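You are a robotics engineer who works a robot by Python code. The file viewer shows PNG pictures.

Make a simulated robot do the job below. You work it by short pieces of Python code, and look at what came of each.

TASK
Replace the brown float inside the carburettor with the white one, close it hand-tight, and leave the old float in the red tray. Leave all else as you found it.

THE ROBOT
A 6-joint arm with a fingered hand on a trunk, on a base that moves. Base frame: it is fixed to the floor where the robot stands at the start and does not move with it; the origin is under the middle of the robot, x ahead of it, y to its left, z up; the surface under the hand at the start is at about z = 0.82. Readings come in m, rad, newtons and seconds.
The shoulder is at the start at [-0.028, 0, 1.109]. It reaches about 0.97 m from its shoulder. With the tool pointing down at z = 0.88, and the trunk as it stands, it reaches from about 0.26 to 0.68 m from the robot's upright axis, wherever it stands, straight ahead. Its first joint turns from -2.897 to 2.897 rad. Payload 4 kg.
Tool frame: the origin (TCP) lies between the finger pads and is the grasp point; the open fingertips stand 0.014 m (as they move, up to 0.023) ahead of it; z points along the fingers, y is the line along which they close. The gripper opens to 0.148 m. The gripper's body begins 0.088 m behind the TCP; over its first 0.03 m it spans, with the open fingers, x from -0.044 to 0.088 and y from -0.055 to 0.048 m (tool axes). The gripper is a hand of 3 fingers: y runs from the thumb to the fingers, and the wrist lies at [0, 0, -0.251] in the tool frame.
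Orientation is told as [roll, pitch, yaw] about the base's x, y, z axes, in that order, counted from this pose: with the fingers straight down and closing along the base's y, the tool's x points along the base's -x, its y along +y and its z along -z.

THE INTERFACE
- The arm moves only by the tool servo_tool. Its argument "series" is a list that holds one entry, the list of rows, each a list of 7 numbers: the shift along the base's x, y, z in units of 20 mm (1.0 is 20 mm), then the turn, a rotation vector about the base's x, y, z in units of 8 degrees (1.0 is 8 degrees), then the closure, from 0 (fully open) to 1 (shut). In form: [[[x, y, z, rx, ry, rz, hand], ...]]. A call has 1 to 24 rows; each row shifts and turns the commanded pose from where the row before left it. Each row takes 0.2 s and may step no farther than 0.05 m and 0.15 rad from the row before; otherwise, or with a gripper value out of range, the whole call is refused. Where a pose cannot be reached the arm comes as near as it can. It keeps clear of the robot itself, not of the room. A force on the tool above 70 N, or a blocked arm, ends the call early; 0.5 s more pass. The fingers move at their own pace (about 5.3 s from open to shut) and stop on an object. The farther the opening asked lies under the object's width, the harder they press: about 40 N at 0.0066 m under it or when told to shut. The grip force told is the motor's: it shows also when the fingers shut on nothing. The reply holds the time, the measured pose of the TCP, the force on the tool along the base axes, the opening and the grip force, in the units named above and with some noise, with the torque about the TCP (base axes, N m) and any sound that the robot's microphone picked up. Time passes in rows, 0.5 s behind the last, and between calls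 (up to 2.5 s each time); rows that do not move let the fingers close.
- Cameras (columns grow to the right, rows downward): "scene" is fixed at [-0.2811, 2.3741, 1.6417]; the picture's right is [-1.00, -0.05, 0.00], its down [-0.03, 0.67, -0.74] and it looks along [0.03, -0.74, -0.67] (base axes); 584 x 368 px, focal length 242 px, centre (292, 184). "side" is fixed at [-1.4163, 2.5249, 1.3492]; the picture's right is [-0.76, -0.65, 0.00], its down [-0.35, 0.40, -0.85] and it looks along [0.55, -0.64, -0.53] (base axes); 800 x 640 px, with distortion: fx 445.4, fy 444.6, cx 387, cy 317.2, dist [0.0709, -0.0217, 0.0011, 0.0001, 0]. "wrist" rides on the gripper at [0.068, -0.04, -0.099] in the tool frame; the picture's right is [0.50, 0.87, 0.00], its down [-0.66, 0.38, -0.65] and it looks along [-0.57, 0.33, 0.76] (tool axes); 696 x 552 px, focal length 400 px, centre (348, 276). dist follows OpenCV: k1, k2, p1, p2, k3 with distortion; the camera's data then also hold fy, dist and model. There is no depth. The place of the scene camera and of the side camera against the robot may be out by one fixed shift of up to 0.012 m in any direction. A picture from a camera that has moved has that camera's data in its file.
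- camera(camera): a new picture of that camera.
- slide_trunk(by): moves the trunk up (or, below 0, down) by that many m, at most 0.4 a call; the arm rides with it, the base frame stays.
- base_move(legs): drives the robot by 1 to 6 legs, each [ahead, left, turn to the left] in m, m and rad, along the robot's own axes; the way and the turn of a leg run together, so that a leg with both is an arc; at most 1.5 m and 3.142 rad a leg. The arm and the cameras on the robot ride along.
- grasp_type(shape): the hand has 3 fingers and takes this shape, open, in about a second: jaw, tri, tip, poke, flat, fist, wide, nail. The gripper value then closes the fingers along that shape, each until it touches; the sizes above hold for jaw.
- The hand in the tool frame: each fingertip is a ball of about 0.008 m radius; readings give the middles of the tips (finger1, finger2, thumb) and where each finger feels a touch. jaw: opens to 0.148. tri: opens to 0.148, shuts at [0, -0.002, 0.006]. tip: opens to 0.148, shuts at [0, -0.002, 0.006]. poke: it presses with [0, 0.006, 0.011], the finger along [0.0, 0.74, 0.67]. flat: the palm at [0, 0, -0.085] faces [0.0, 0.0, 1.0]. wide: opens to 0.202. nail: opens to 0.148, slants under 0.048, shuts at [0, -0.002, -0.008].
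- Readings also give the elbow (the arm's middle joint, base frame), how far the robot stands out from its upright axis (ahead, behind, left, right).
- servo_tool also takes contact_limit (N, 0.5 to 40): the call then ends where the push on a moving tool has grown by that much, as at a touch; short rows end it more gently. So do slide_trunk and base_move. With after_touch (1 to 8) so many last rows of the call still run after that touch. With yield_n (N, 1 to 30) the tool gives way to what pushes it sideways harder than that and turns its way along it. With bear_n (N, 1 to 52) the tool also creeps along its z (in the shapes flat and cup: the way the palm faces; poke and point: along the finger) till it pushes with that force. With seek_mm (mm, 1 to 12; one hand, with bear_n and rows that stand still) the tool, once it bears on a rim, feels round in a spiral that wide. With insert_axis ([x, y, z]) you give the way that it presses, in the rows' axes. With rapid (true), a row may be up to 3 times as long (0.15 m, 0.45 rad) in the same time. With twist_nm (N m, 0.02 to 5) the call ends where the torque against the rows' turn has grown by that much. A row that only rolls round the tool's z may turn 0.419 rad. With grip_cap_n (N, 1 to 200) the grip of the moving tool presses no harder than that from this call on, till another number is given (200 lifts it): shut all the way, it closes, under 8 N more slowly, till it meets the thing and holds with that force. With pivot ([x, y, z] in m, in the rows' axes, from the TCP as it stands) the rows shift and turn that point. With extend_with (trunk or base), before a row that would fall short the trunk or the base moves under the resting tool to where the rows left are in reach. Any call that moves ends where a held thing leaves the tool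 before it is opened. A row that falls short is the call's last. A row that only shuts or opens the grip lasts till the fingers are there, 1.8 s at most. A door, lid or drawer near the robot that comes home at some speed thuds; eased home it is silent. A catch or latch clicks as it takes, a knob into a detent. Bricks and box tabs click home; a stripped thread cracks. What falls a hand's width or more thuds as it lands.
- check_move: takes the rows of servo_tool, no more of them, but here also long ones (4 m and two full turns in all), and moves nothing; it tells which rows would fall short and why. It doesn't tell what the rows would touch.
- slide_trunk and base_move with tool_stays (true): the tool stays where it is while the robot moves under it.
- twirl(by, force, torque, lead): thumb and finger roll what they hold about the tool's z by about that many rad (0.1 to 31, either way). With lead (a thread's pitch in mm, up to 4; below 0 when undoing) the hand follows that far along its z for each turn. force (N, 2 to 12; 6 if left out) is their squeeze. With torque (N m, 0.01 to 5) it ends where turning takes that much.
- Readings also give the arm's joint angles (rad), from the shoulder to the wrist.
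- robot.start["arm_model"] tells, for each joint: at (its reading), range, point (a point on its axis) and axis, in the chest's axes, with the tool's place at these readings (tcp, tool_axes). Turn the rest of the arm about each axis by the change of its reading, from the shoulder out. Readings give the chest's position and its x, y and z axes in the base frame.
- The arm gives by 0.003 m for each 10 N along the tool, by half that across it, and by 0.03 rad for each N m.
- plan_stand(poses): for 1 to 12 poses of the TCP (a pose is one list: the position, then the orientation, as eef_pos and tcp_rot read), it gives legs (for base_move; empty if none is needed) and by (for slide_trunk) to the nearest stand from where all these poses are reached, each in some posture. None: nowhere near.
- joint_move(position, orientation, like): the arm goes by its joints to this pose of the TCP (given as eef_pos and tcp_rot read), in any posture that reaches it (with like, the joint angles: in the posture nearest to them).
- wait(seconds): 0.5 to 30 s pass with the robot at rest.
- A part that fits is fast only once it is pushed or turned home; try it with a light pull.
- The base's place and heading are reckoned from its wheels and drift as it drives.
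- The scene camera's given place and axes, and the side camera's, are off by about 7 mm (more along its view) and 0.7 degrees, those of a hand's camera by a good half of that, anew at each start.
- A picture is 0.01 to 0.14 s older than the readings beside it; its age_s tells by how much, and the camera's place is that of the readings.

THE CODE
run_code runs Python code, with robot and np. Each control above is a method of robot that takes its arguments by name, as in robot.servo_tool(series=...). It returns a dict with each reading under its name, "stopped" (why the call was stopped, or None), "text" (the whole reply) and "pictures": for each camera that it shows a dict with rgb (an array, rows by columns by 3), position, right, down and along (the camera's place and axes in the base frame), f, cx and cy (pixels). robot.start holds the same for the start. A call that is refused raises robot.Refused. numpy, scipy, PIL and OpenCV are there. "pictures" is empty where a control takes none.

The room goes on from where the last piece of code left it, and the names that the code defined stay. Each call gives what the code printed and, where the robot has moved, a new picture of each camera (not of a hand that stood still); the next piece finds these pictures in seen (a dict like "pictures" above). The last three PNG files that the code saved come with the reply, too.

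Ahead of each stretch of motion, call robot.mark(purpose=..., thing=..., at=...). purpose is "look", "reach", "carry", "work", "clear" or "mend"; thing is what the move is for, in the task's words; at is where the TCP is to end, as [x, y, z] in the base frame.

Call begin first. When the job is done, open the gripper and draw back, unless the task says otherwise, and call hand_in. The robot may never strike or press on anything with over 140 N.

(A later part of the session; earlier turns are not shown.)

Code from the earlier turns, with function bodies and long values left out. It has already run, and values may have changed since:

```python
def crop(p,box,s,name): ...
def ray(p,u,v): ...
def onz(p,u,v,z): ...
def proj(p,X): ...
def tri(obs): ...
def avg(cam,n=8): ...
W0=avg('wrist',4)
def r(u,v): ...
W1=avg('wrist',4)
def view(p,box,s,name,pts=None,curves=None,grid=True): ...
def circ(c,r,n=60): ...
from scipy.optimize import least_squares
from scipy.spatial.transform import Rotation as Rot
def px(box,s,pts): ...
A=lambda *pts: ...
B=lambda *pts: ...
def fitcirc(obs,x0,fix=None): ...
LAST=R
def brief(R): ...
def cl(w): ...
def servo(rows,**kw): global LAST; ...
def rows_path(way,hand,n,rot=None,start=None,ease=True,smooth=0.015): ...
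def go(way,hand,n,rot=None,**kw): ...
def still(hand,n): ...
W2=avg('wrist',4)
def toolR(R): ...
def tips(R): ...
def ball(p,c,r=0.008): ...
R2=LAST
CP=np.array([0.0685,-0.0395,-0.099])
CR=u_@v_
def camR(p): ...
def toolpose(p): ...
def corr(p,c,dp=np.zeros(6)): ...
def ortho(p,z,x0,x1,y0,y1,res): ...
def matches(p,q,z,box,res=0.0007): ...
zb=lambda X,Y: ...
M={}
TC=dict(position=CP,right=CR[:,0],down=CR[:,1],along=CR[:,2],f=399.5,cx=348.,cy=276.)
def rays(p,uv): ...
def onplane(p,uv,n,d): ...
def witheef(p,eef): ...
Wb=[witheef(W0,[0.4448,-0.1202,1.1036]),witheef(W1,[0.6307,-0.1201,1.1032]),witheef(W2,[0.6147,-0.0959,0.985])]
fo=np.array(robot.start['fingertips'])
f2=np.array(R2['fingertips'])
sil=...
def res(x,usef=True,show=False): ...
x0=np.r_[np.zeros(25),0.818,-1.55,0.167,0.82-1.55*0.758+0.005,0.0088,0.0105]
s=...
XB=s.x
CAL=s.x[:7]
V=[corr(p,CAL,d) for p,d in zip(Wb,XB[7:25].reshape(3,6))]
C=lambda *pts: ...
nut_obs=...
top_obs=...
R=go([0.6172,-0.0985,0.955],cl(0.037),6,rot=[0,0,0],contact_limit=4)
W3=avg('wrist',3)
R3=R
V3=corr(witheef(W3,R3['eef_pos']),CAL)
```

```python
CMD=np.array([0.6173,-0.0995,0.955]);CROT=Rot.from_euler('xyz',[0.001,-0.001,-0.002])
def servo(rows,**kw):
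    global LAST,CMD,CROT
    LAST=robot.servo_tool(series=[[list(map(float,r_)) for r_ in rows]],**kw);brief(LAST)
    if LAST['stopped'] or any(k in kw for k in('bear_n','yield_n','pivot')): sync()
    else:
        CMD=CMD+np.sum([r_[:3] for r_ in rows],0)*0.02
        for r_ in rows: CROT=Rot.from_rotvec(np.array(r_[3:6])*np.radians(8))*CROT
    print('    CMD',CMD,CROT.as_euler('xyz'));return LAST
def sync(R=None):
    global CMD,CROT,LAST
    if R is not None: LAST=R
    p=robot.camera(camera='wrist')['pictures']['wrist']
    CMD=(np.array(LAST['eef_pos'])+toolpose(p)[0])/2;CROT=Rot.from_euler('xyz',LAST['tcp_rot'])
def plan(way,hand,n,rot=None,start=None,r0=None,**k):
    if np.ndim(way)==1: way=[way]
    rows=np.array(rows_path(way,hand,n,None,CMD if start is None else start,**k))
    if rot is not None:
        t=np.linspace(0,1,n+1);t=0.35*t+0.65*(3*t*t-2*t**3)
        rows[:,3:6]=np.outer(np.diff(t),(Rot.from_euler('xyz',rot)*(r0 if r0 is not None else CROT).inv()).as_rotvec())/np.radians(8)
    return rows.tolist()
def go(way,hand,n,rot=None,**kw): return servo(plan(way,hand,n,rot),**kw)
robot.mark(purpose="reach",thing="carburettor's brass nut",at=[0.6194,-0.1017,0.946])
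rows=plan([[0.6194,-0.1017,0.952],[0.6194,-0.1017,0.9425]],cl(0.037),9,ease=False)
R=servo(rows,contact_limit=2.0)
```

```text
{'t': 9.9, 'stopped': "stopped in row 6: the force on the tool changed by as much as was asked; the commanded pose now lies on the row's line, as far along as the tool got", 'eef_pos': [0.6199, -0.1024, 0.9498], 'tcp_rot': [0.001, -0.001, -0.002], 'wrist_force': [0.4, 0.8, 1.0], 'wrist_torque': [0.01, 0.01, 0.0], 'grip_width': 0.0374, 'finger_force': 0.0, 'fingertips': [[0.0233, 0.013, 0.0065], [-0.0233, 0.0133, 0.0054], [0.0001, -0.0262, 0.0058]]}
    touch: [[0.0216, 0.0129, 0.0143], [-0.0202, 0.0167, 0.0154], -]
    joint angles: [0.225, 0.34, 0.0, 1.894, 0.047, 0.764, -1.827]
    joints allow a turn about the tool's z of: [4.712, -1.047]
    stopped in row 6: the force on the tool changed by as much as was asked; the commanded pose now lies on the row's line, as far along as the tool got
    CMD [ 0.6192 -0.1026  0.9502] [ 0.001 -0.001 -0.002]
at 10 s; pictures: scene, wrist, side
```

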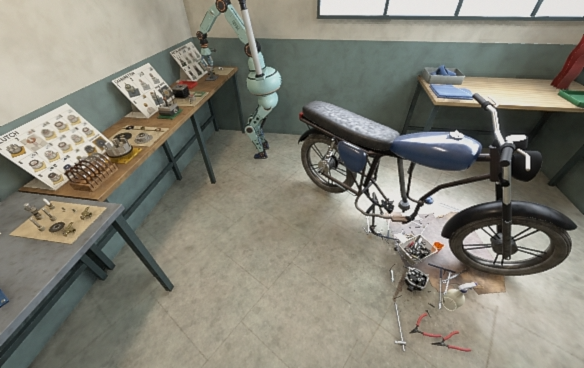

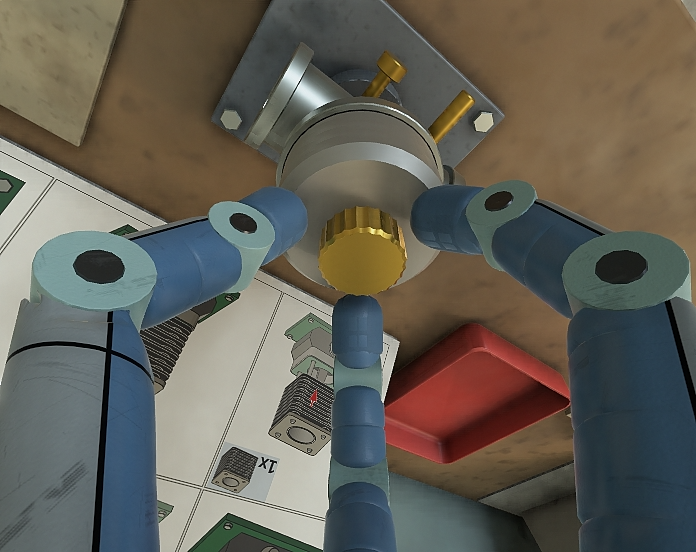

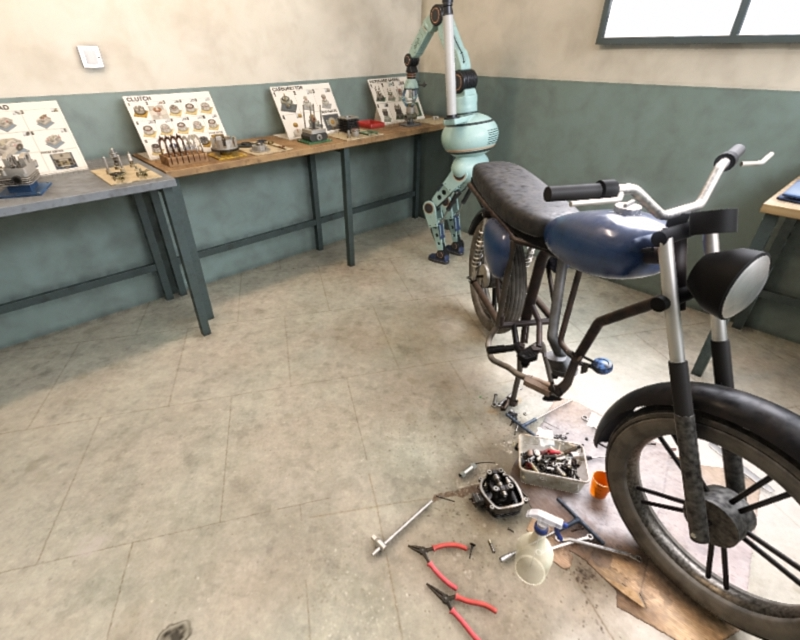

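```python
W4=avg('wrist',2);R4=R;CMD4=CMD.copy()
rows=plan(CMD+[-0.0008,0.0011,0.0012],cl(0.037),1)+still(1.0,3)
R=servo(rows,grip_cap_n=5)
W5=avg('wrist',2);R5=R
view(W5,(240,80,480,340),5,'a.png')
```

```text
{'t': 11.9, 'stopped': None, 'eef_pos': [0.6169, -0.1007, 0.9494], 'tcp_rot': [0.001, -0.001, -0.002], 'wrist_force': [-1.0, -2.4, 0.1], 'wrist_torque': [-0.01, -0.01, 0.03], 'grip_width': 0.0215, 'finger_force': 5.2, 'fingertips': [[0.0161, 0.0093, 0.0065], [-0.0152, 0.0093, 0.0064], [0.0, -0.0189, 0.0062]]}
    mean force: [-0.26, -1.92, -0.01]
    touch: [[0.0108, 0.0073, 0.0068], [-0.0111, 0.0051, 0.0058], [0.0003, -0.0132, 0.0063]]
    joint angles: [0.223, 0.335, 0.0, 1.901, 0.045, 0.763, -1.826]
    joints allow a turn about the tool's z of: [4.712, -1.047]
    CMD [ 0.6184 -0.1015  0.9514] [ 0.001 -0.001 -0.002]
at 12 s; pictures: scene, wrist, side, a.png
```

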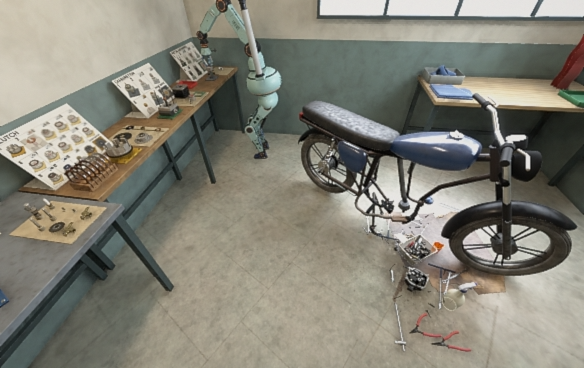

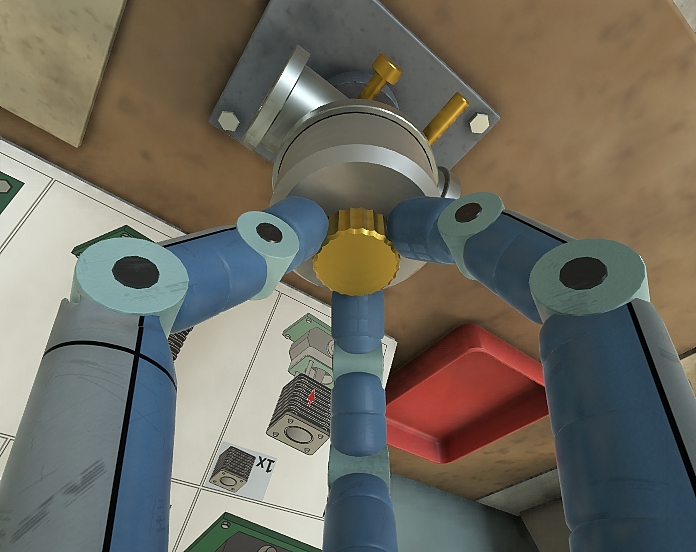

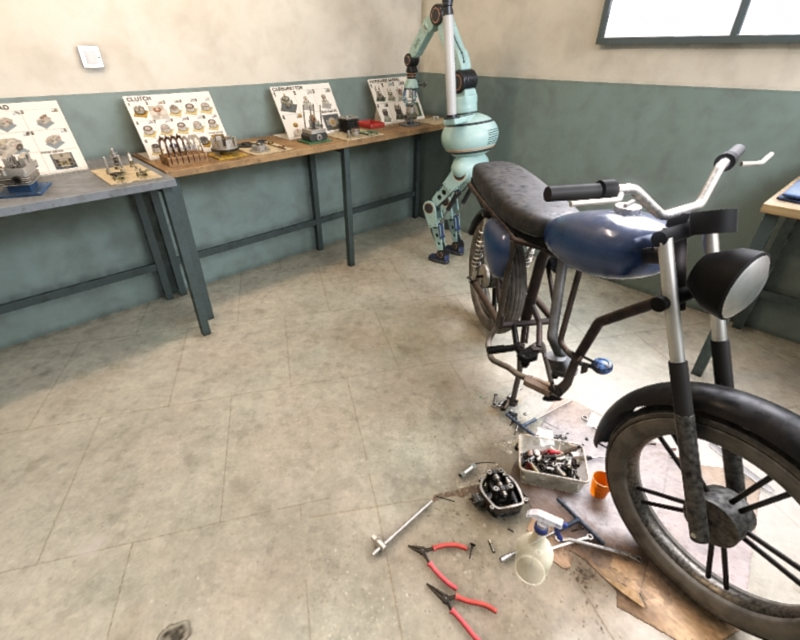

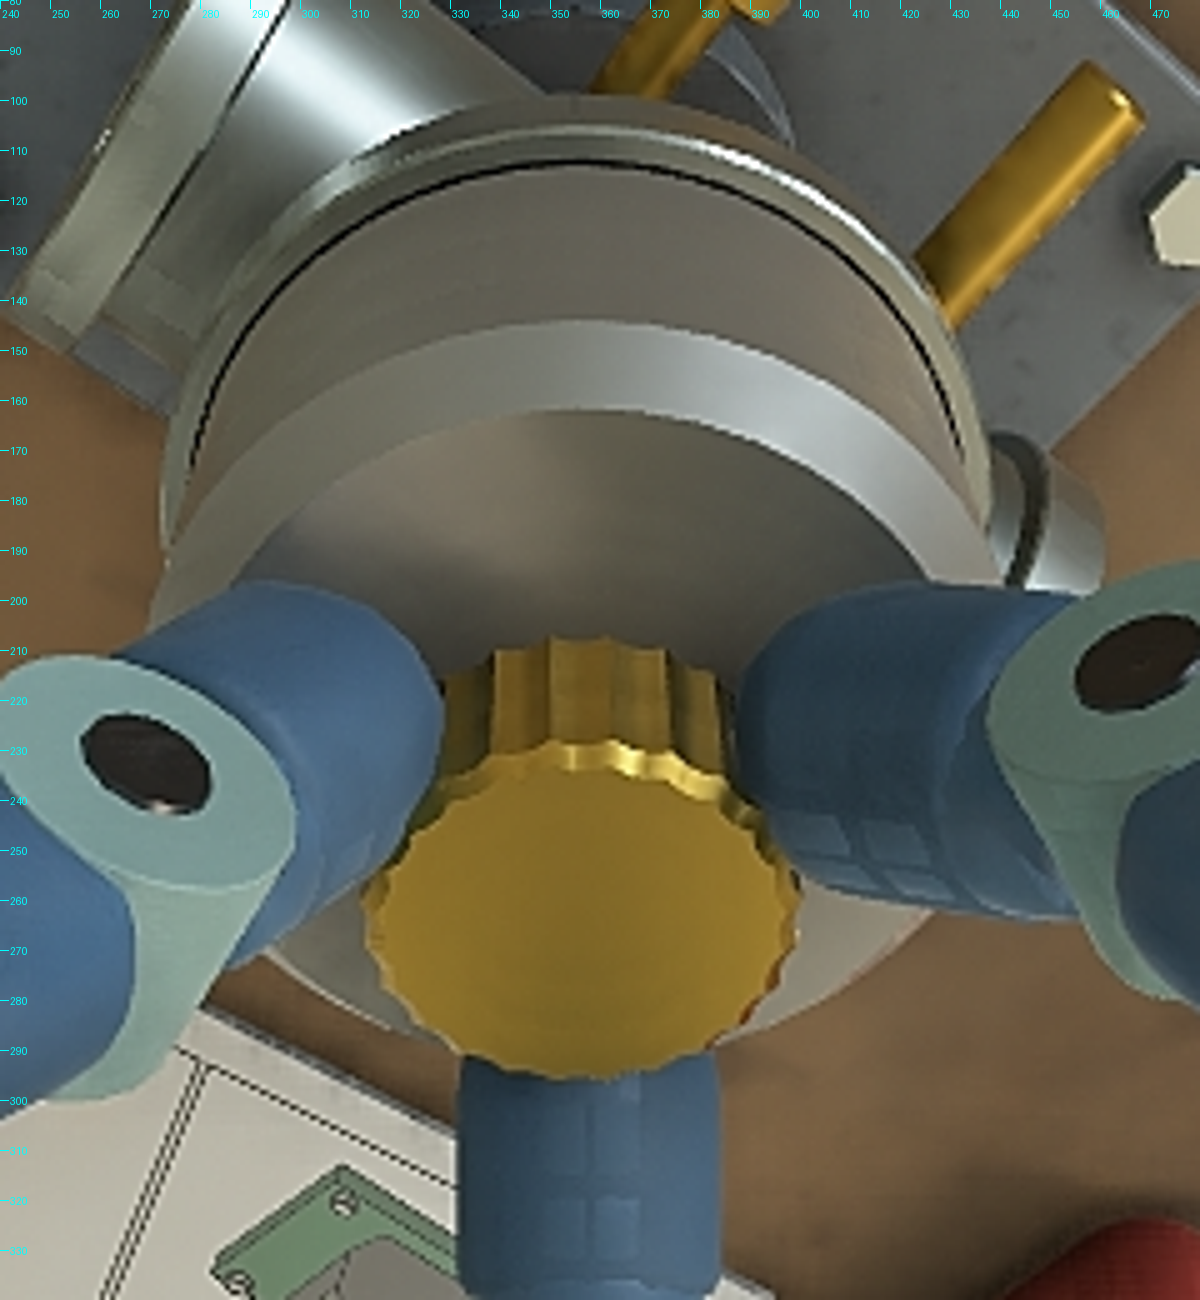

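```python
robot.mark(purpose="work",thing="carburettor's brass nut",at=[0.618,-0.1017,0.958])
R=robot.twirl(by=-6.28,force=9,lead=-1.0);brief(R);sync(R);print(CMD)
W6=avg('wrist',2);R6=R
view(W6,(240,80,480,340),5,'a.png')
```

```text
{'t': 37.6, 'stopped': None, 'eef_pos': [0.6166, -0.1012, 0.9515], 'tcp_rot': [0.004, 0.003, -0.005], 'wrist_force': [0.2, 0.9, 0.5], 'wrist_torque': [0.0, -0.02, 0.01], 'grip_width': 0.0305, 'finger_force': 0.0, 'fingertips': [[0.0196, 0.011, 0.0055], [-0.0193, 0.0115, 0.0062], [0.0, -0.0232, 0.0056]]}
    mean force: [-0.01, 0.0, 0.02]
    joint angles: [0.225, 0.335, 0.0, 1.899, 0.051, 0.77, -1.826]
    fingers rolled: -6.283
    strokes: 3
[ 0.6166 -0.1011  0.951 ]
at 38 s; pictures: scene, wrist, side, a.png
```

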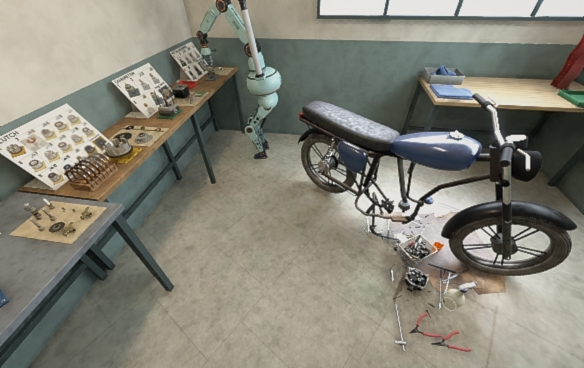

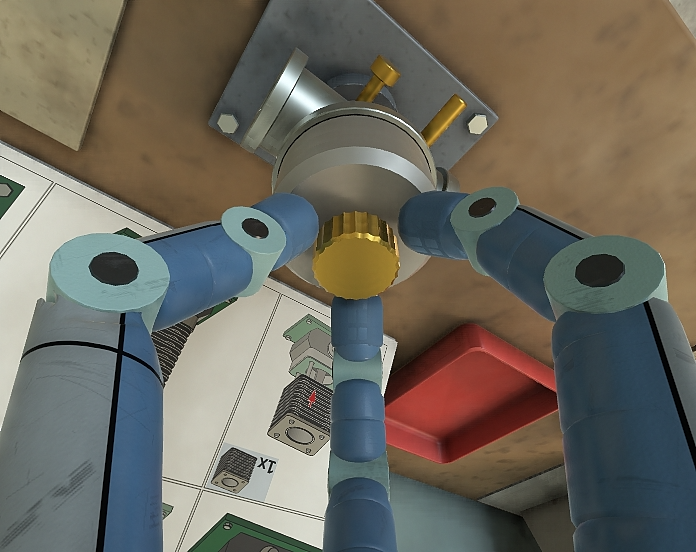

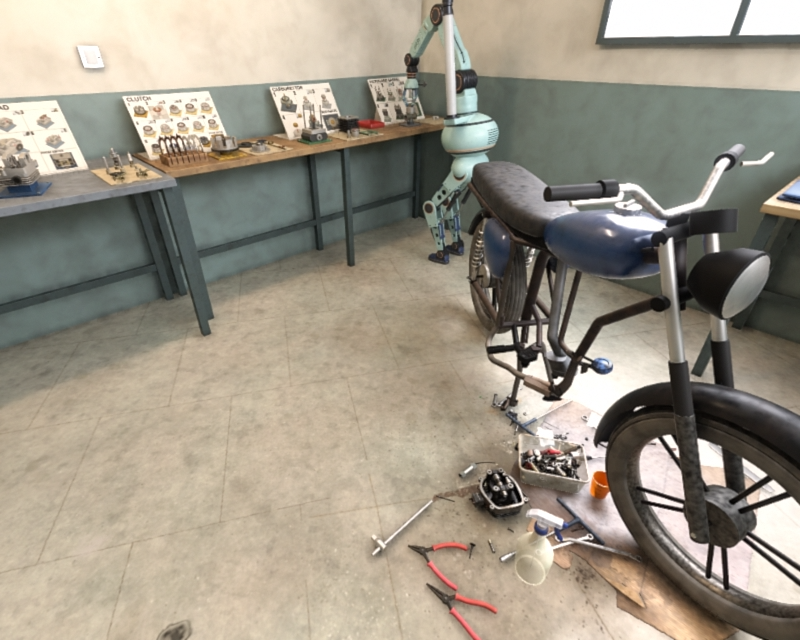

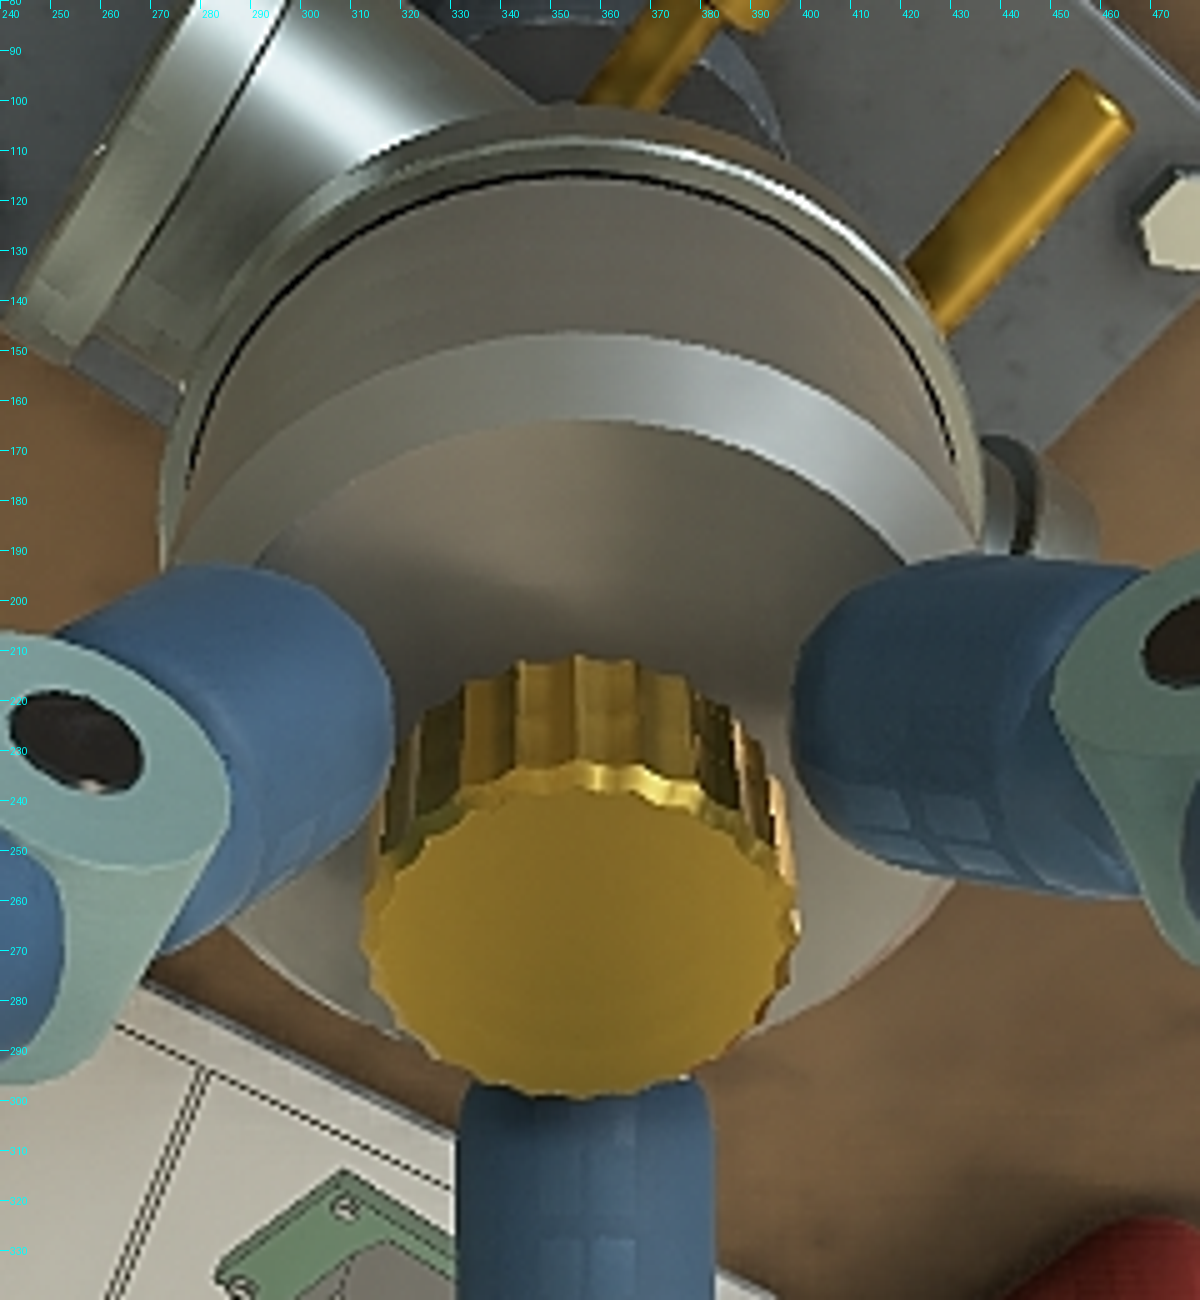

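```python
R=robot.twirl(by=-31,force=7,lead=-1.0);brief(R);sync(R);print(CMD)
W7=avg('wrist',2);R7=R
view(W7,(240,80,480,340),5,'a.png')
```

```text
{'t': 98.3, 'stopped': None, 'eef_pos': [0.6178, -0.103, 0.9533], 'tcp_rot': [0.006, 0.012, 0.703], 'wrist_force': [-0.6, -0.1, -0.3], 'wrist_torque': [-0.01, -0.01, 0.03], 'grip_width': 0.0284, 'finger_force': 0.0, 'fingertips': [[0.019, 0.0123, 0.0059], [-0.0189, 0.0117, 0.0058], [0.0, -0.0232, 0.0056]]}
    mean force: [0.24, -0.14, -0.28]
    joint angles: [0.223, 0.337, 0.0, 1.885, 0.037, 0.791, -2.524]
    fingers rolled: -16.406
    strokes: 6
[ 0.6173 -0.1034  0.9541]
at 98 s; pictures: scene, wrist, side, a.png
```

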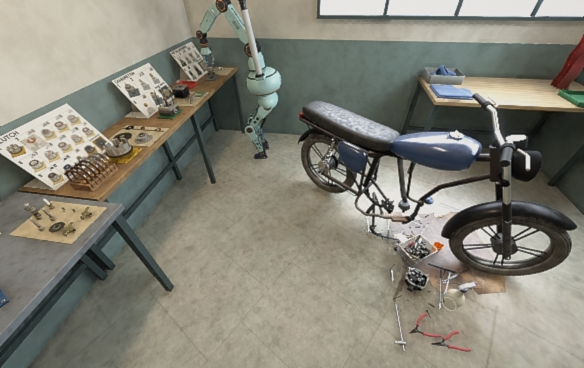

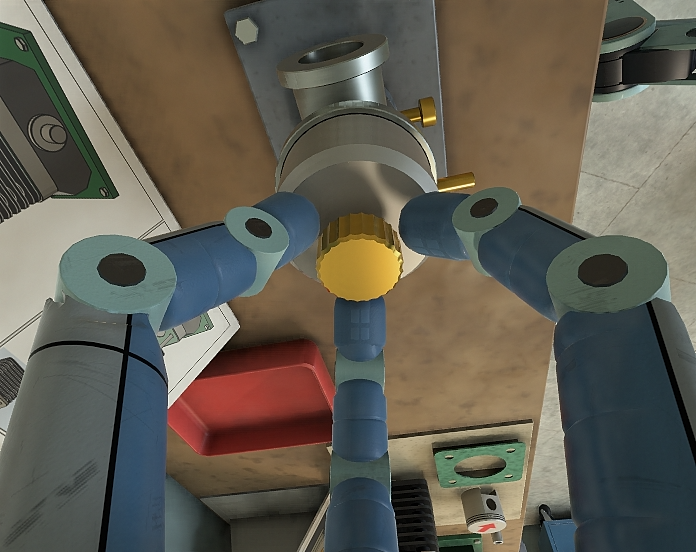

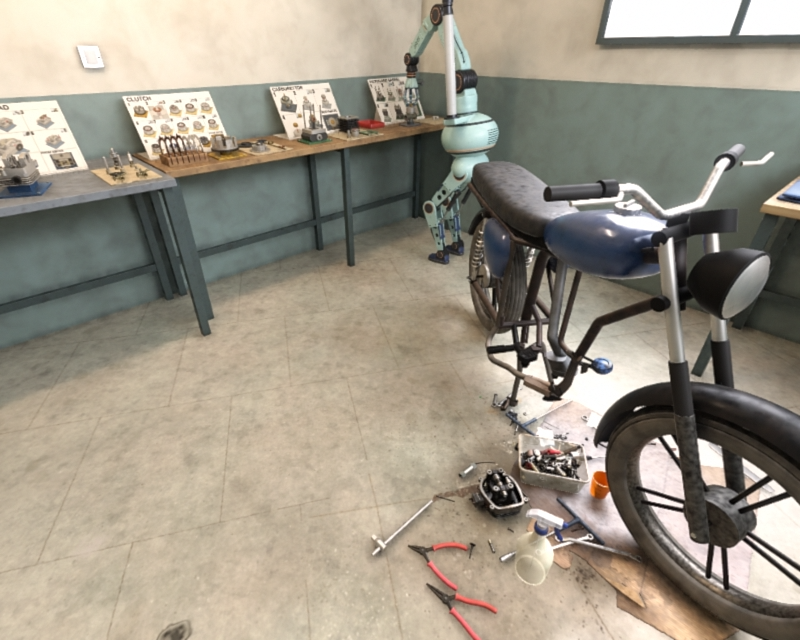

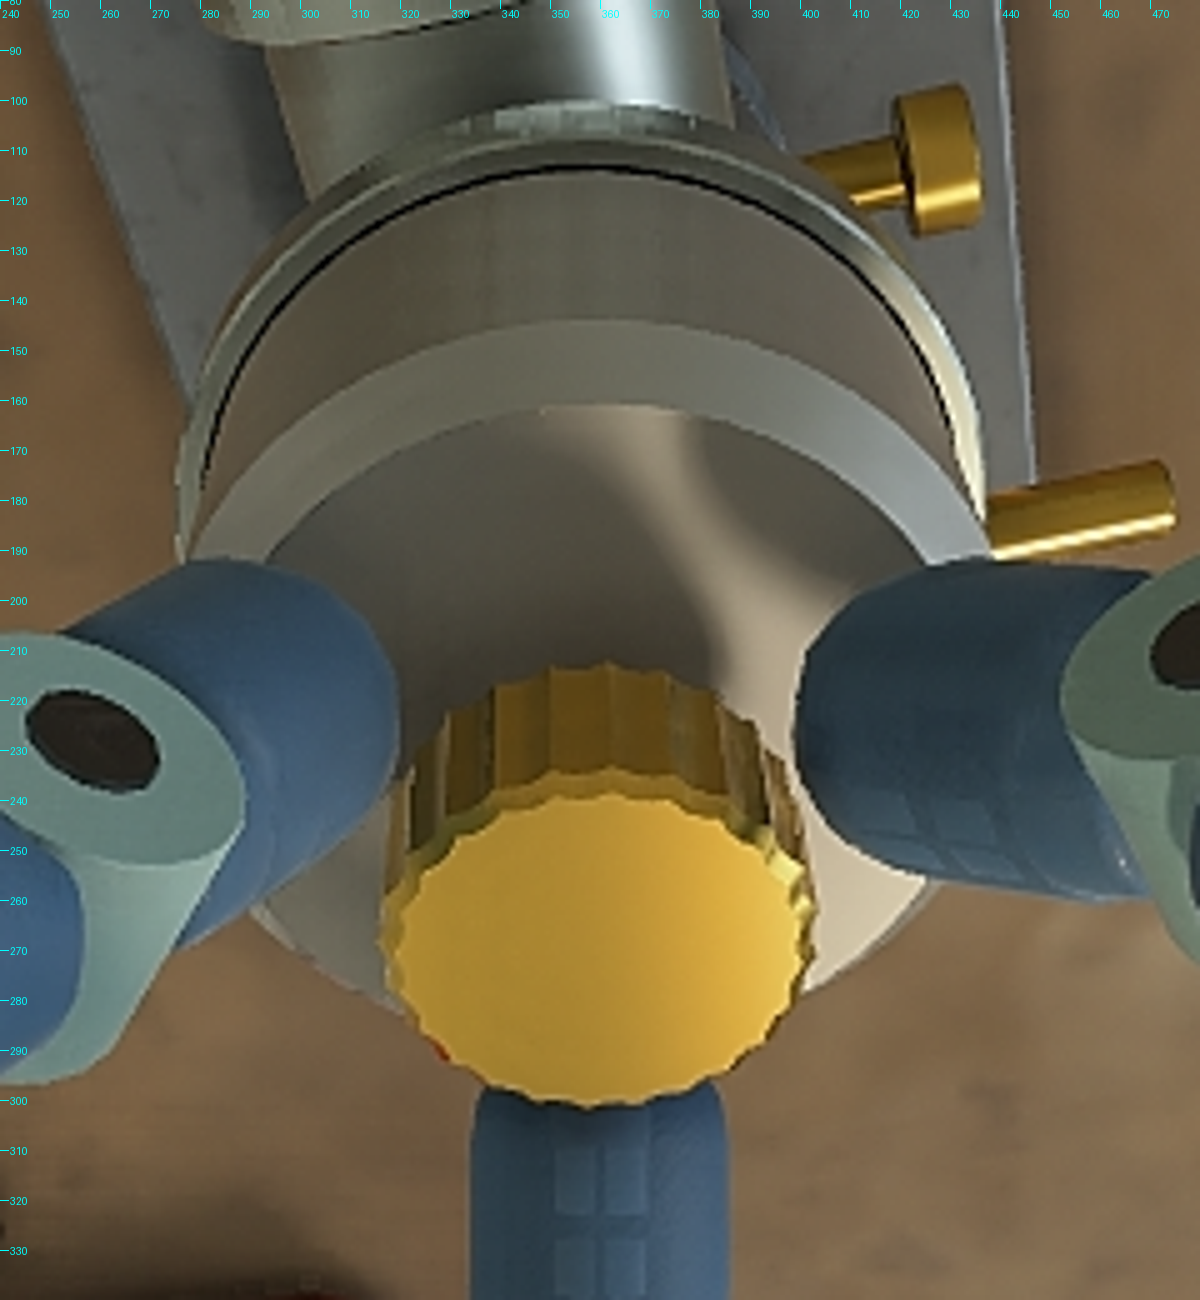

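```python
R=robot.twirl(by=-31,force=7,lead=-1.0);brief(R);sync(R);print(CMD)
W8=avg('wrist',2);R8=R
view(W8,(240,80,480,340),5,'a.png')
```

```text
{'t': 124.1, 'stopped': 'it has come off its thread and is still held', 'eef_pos': [0.6195, -0.1025, 0.9584], 'tcp_rot': [0.004, 0.013, 0.704], 'wrist_force': [-0.7, 0.2, -0.2], 'wrist_torque': [0.0, 0.02, -0.02], 'grip_width': 0.0222, 'finger_force': 6.9, 'fingertips': [[0.0164, 0.0083, 0.005], [-0.0162, 0.0087, 0.0053], [-0.0006, -0.018, 0.0058]]}
    touch: [[0.012, 0.0059, 0.0053], [-0.0113, 0.006, 0.0058], [0.0001, -0.0125, 0.0062]]
    joint angles: [0.222, 0.326, 0.0, 1.881, 0.033, 0.801, -2.52]
    fingers rolled: -6.283
    strokes: 3
    stopped: it has come off its thread and is still held
[ 0.6189 -0.1023  0.9593]
at 124 s; pictures: scene, wrist, side, a.png
```

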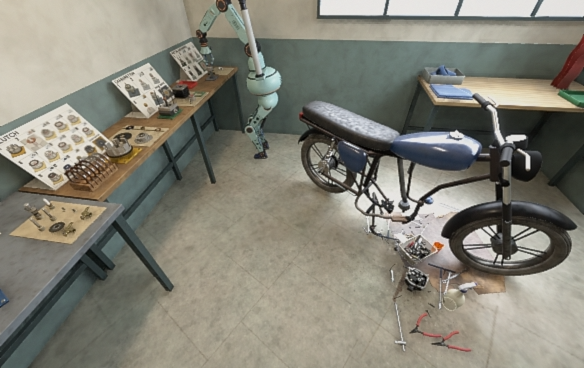

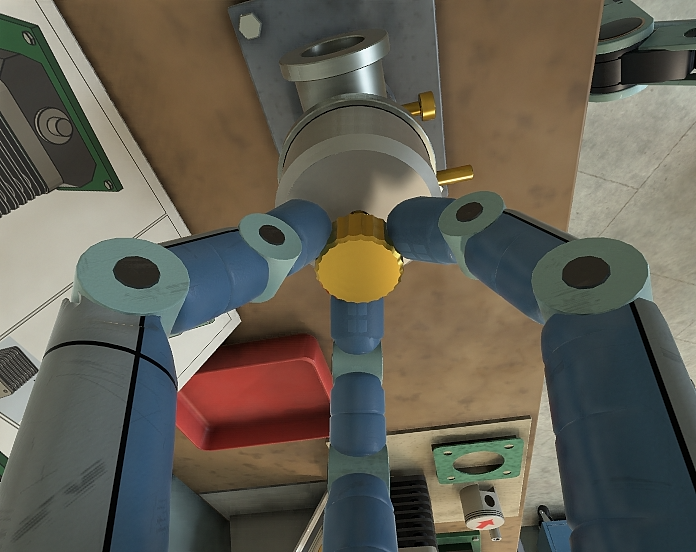

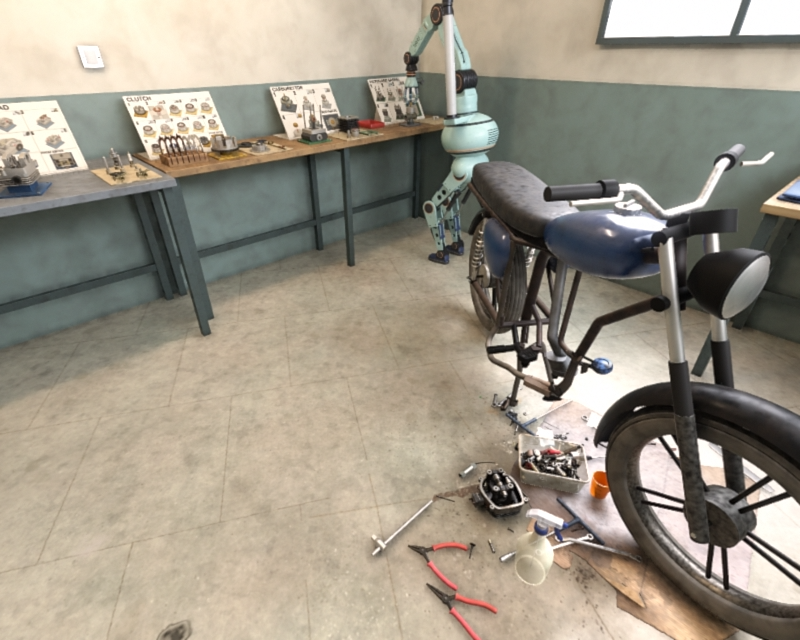

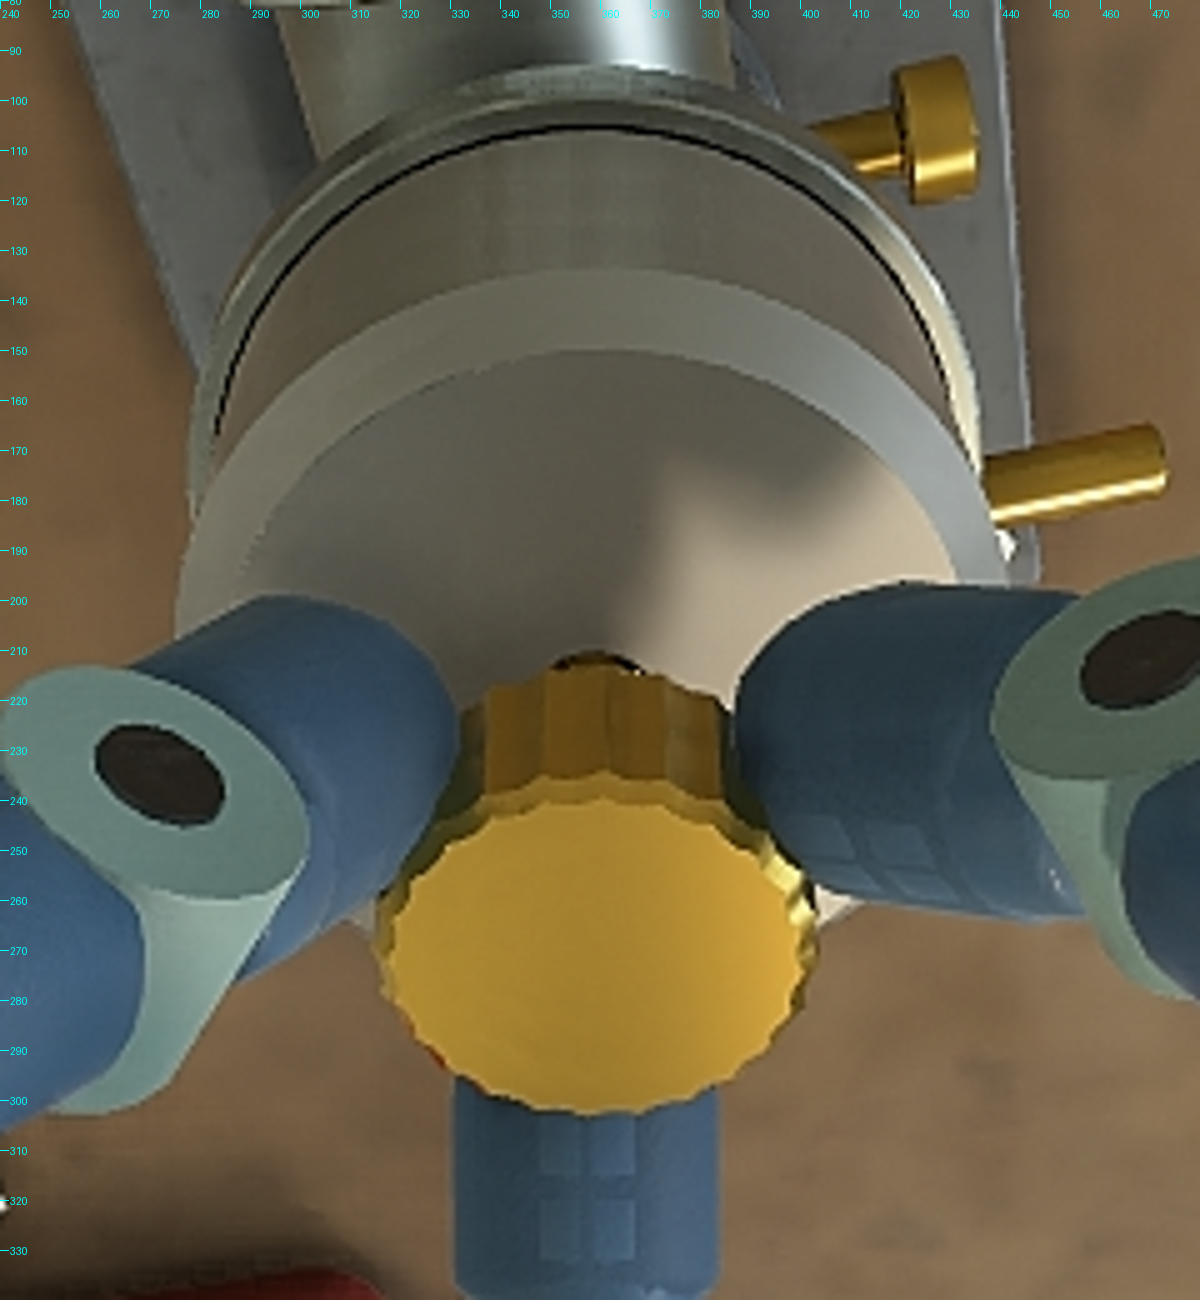

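```python
AX=np.array([0.618,-0.102]);NUT=np.array([0.545,-0.265]);YAW=-1.2
robot.mark(purpose="carry",thing="carburettor's brass nut",at=[*NUT,0.837])
p1=CMD+[0,0,0.016]
rows=plan(p1,1.0,3,ease=False)+plan([p1+[-0.005,-0.01,0.014],[NUT[0],NUT[1],0.965],[*NUT,0.86]],1.0,21,rot=[0,0,YAW],start=p1,smooth=0.06)
print(np.abs(np.array(rows)).max(0));print(robot.check_move(series=[rows])['text'])
R=servo(rows,grip_cap_n=8)
W9=avg('wrist',2);R9=R;CMD9=CMD.copy()
```

```text
[0.3454 0.7648 0.7415 0.0037 0.0061 0.8599 1.    ]
every row is in reach
fingertips at the last pose, as now bent (base frame): [[0.547, -0.246, 0.854], [0.558, -0.276, 0.854], [0.527, -0.271, 0.853]]
{'t': 129.2, 'stopped': None, 'eef_pos': [0.545, -0.2645, 0.858], 'tcp_rot': [-0.002, 0.0, -1.201], 'wrist_force': [0.3, 0.5, 0.2], 'wrist_torque': [-0.02, -0.01, -0.01], 'grip_width': 0.0228, 'finger_force': 7.3, 'fingertips': [[0.0164, 0.0083, 0.005], [-0.0147, 0.0095, 0.0054], [0.0001, -0.0176, 0.0048]]}
    touch: [[0.0122, 0.0062, 0.0052], [-0.0106, 0.0062, 0.0043], [0.0, -0.0123, 0.0051]]
    joint angles: [0.6, 0.531, 0.0, 1.941, 0.154, 0.555, -1.1]
    joints allow a turn about the tool's z of: [4.014, -1.92]
    CMD [ 0.545 -0.265  0.86 ] [ 0.   0.  -1.2]
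at 129 s; pictures: scene, wrist, side
```

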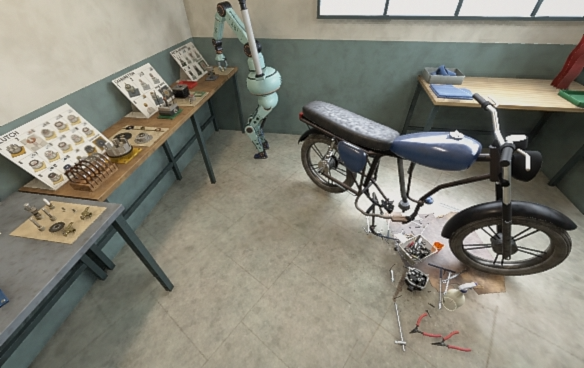

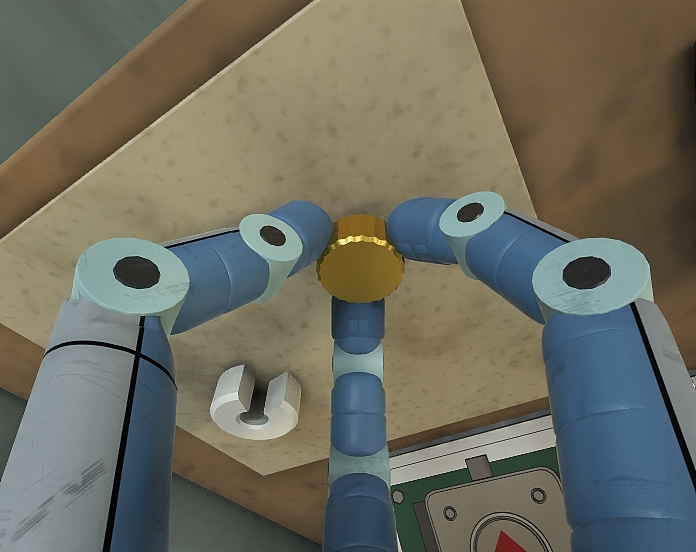

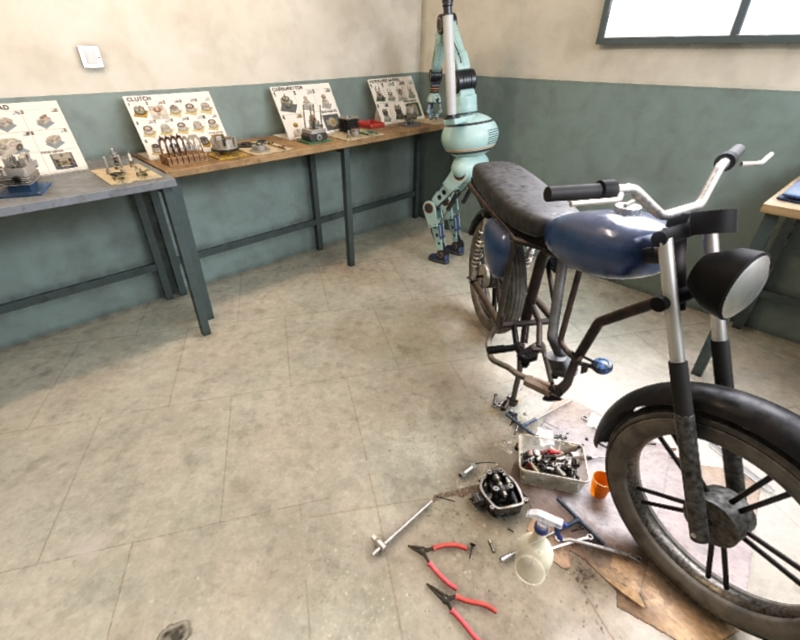

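```python
R=servo(plan([*NUT,0.842],1.0,4,ease=False)+[[0,0,-0.075,0,0,0,1.0]]*8,contact_limit=2.5)
W10=avg('wrist',2);R10=R;CMD10=CMD.copy()
view(W9,(195,345,315,455),9,'a.png');view(W10,(240,140,480,340),5,'b.png')
```

```text
{'t': 131.1, 'stopped': "stopped in row 7: the force on the tool changed by as much as was asked; the commanded pose now lies on the row's line, as far along as the tool got", 'eef_pos': [0.5438, -0.265, 0.8403], 'tcp_rot': [-0.002, 0.0, -1.199], 'wrist_force': [0.1, -0.2, -0.2], 'wrist_torque': [-0.03, -0.02, -0.02], 'grip_width': 0.0228, 'finger_force': 8.6, 'fingertips': [[0.0164, 0.0083, 0.005], [-0.0147, 0.0095, 0.0054], [0.0001, -0.0176, 0.0048]]}
    touch: [[0.0114, 0.0073, 0.0053], [-0.0108, 0.0058, 0.006], [0.0001, -0.0124, 0.0059]]
    joint angles: [0.599, 0.572, 0.0, 1.937, 0.164, 0.518, -1.11]
    joints allow a turn about the tool's z of: [4.014, -1.92]
    stopped in row 7: the force on the tool changed by as much as was asked; the commanded pose now lies on the row's line, as far along as the tool got
    CMD [ 0.5439 -0.2653  0.8404] [-0.002  0.    -1.199]
at 131 s; pictures: scene, wrist, side, a.png, b.png
```

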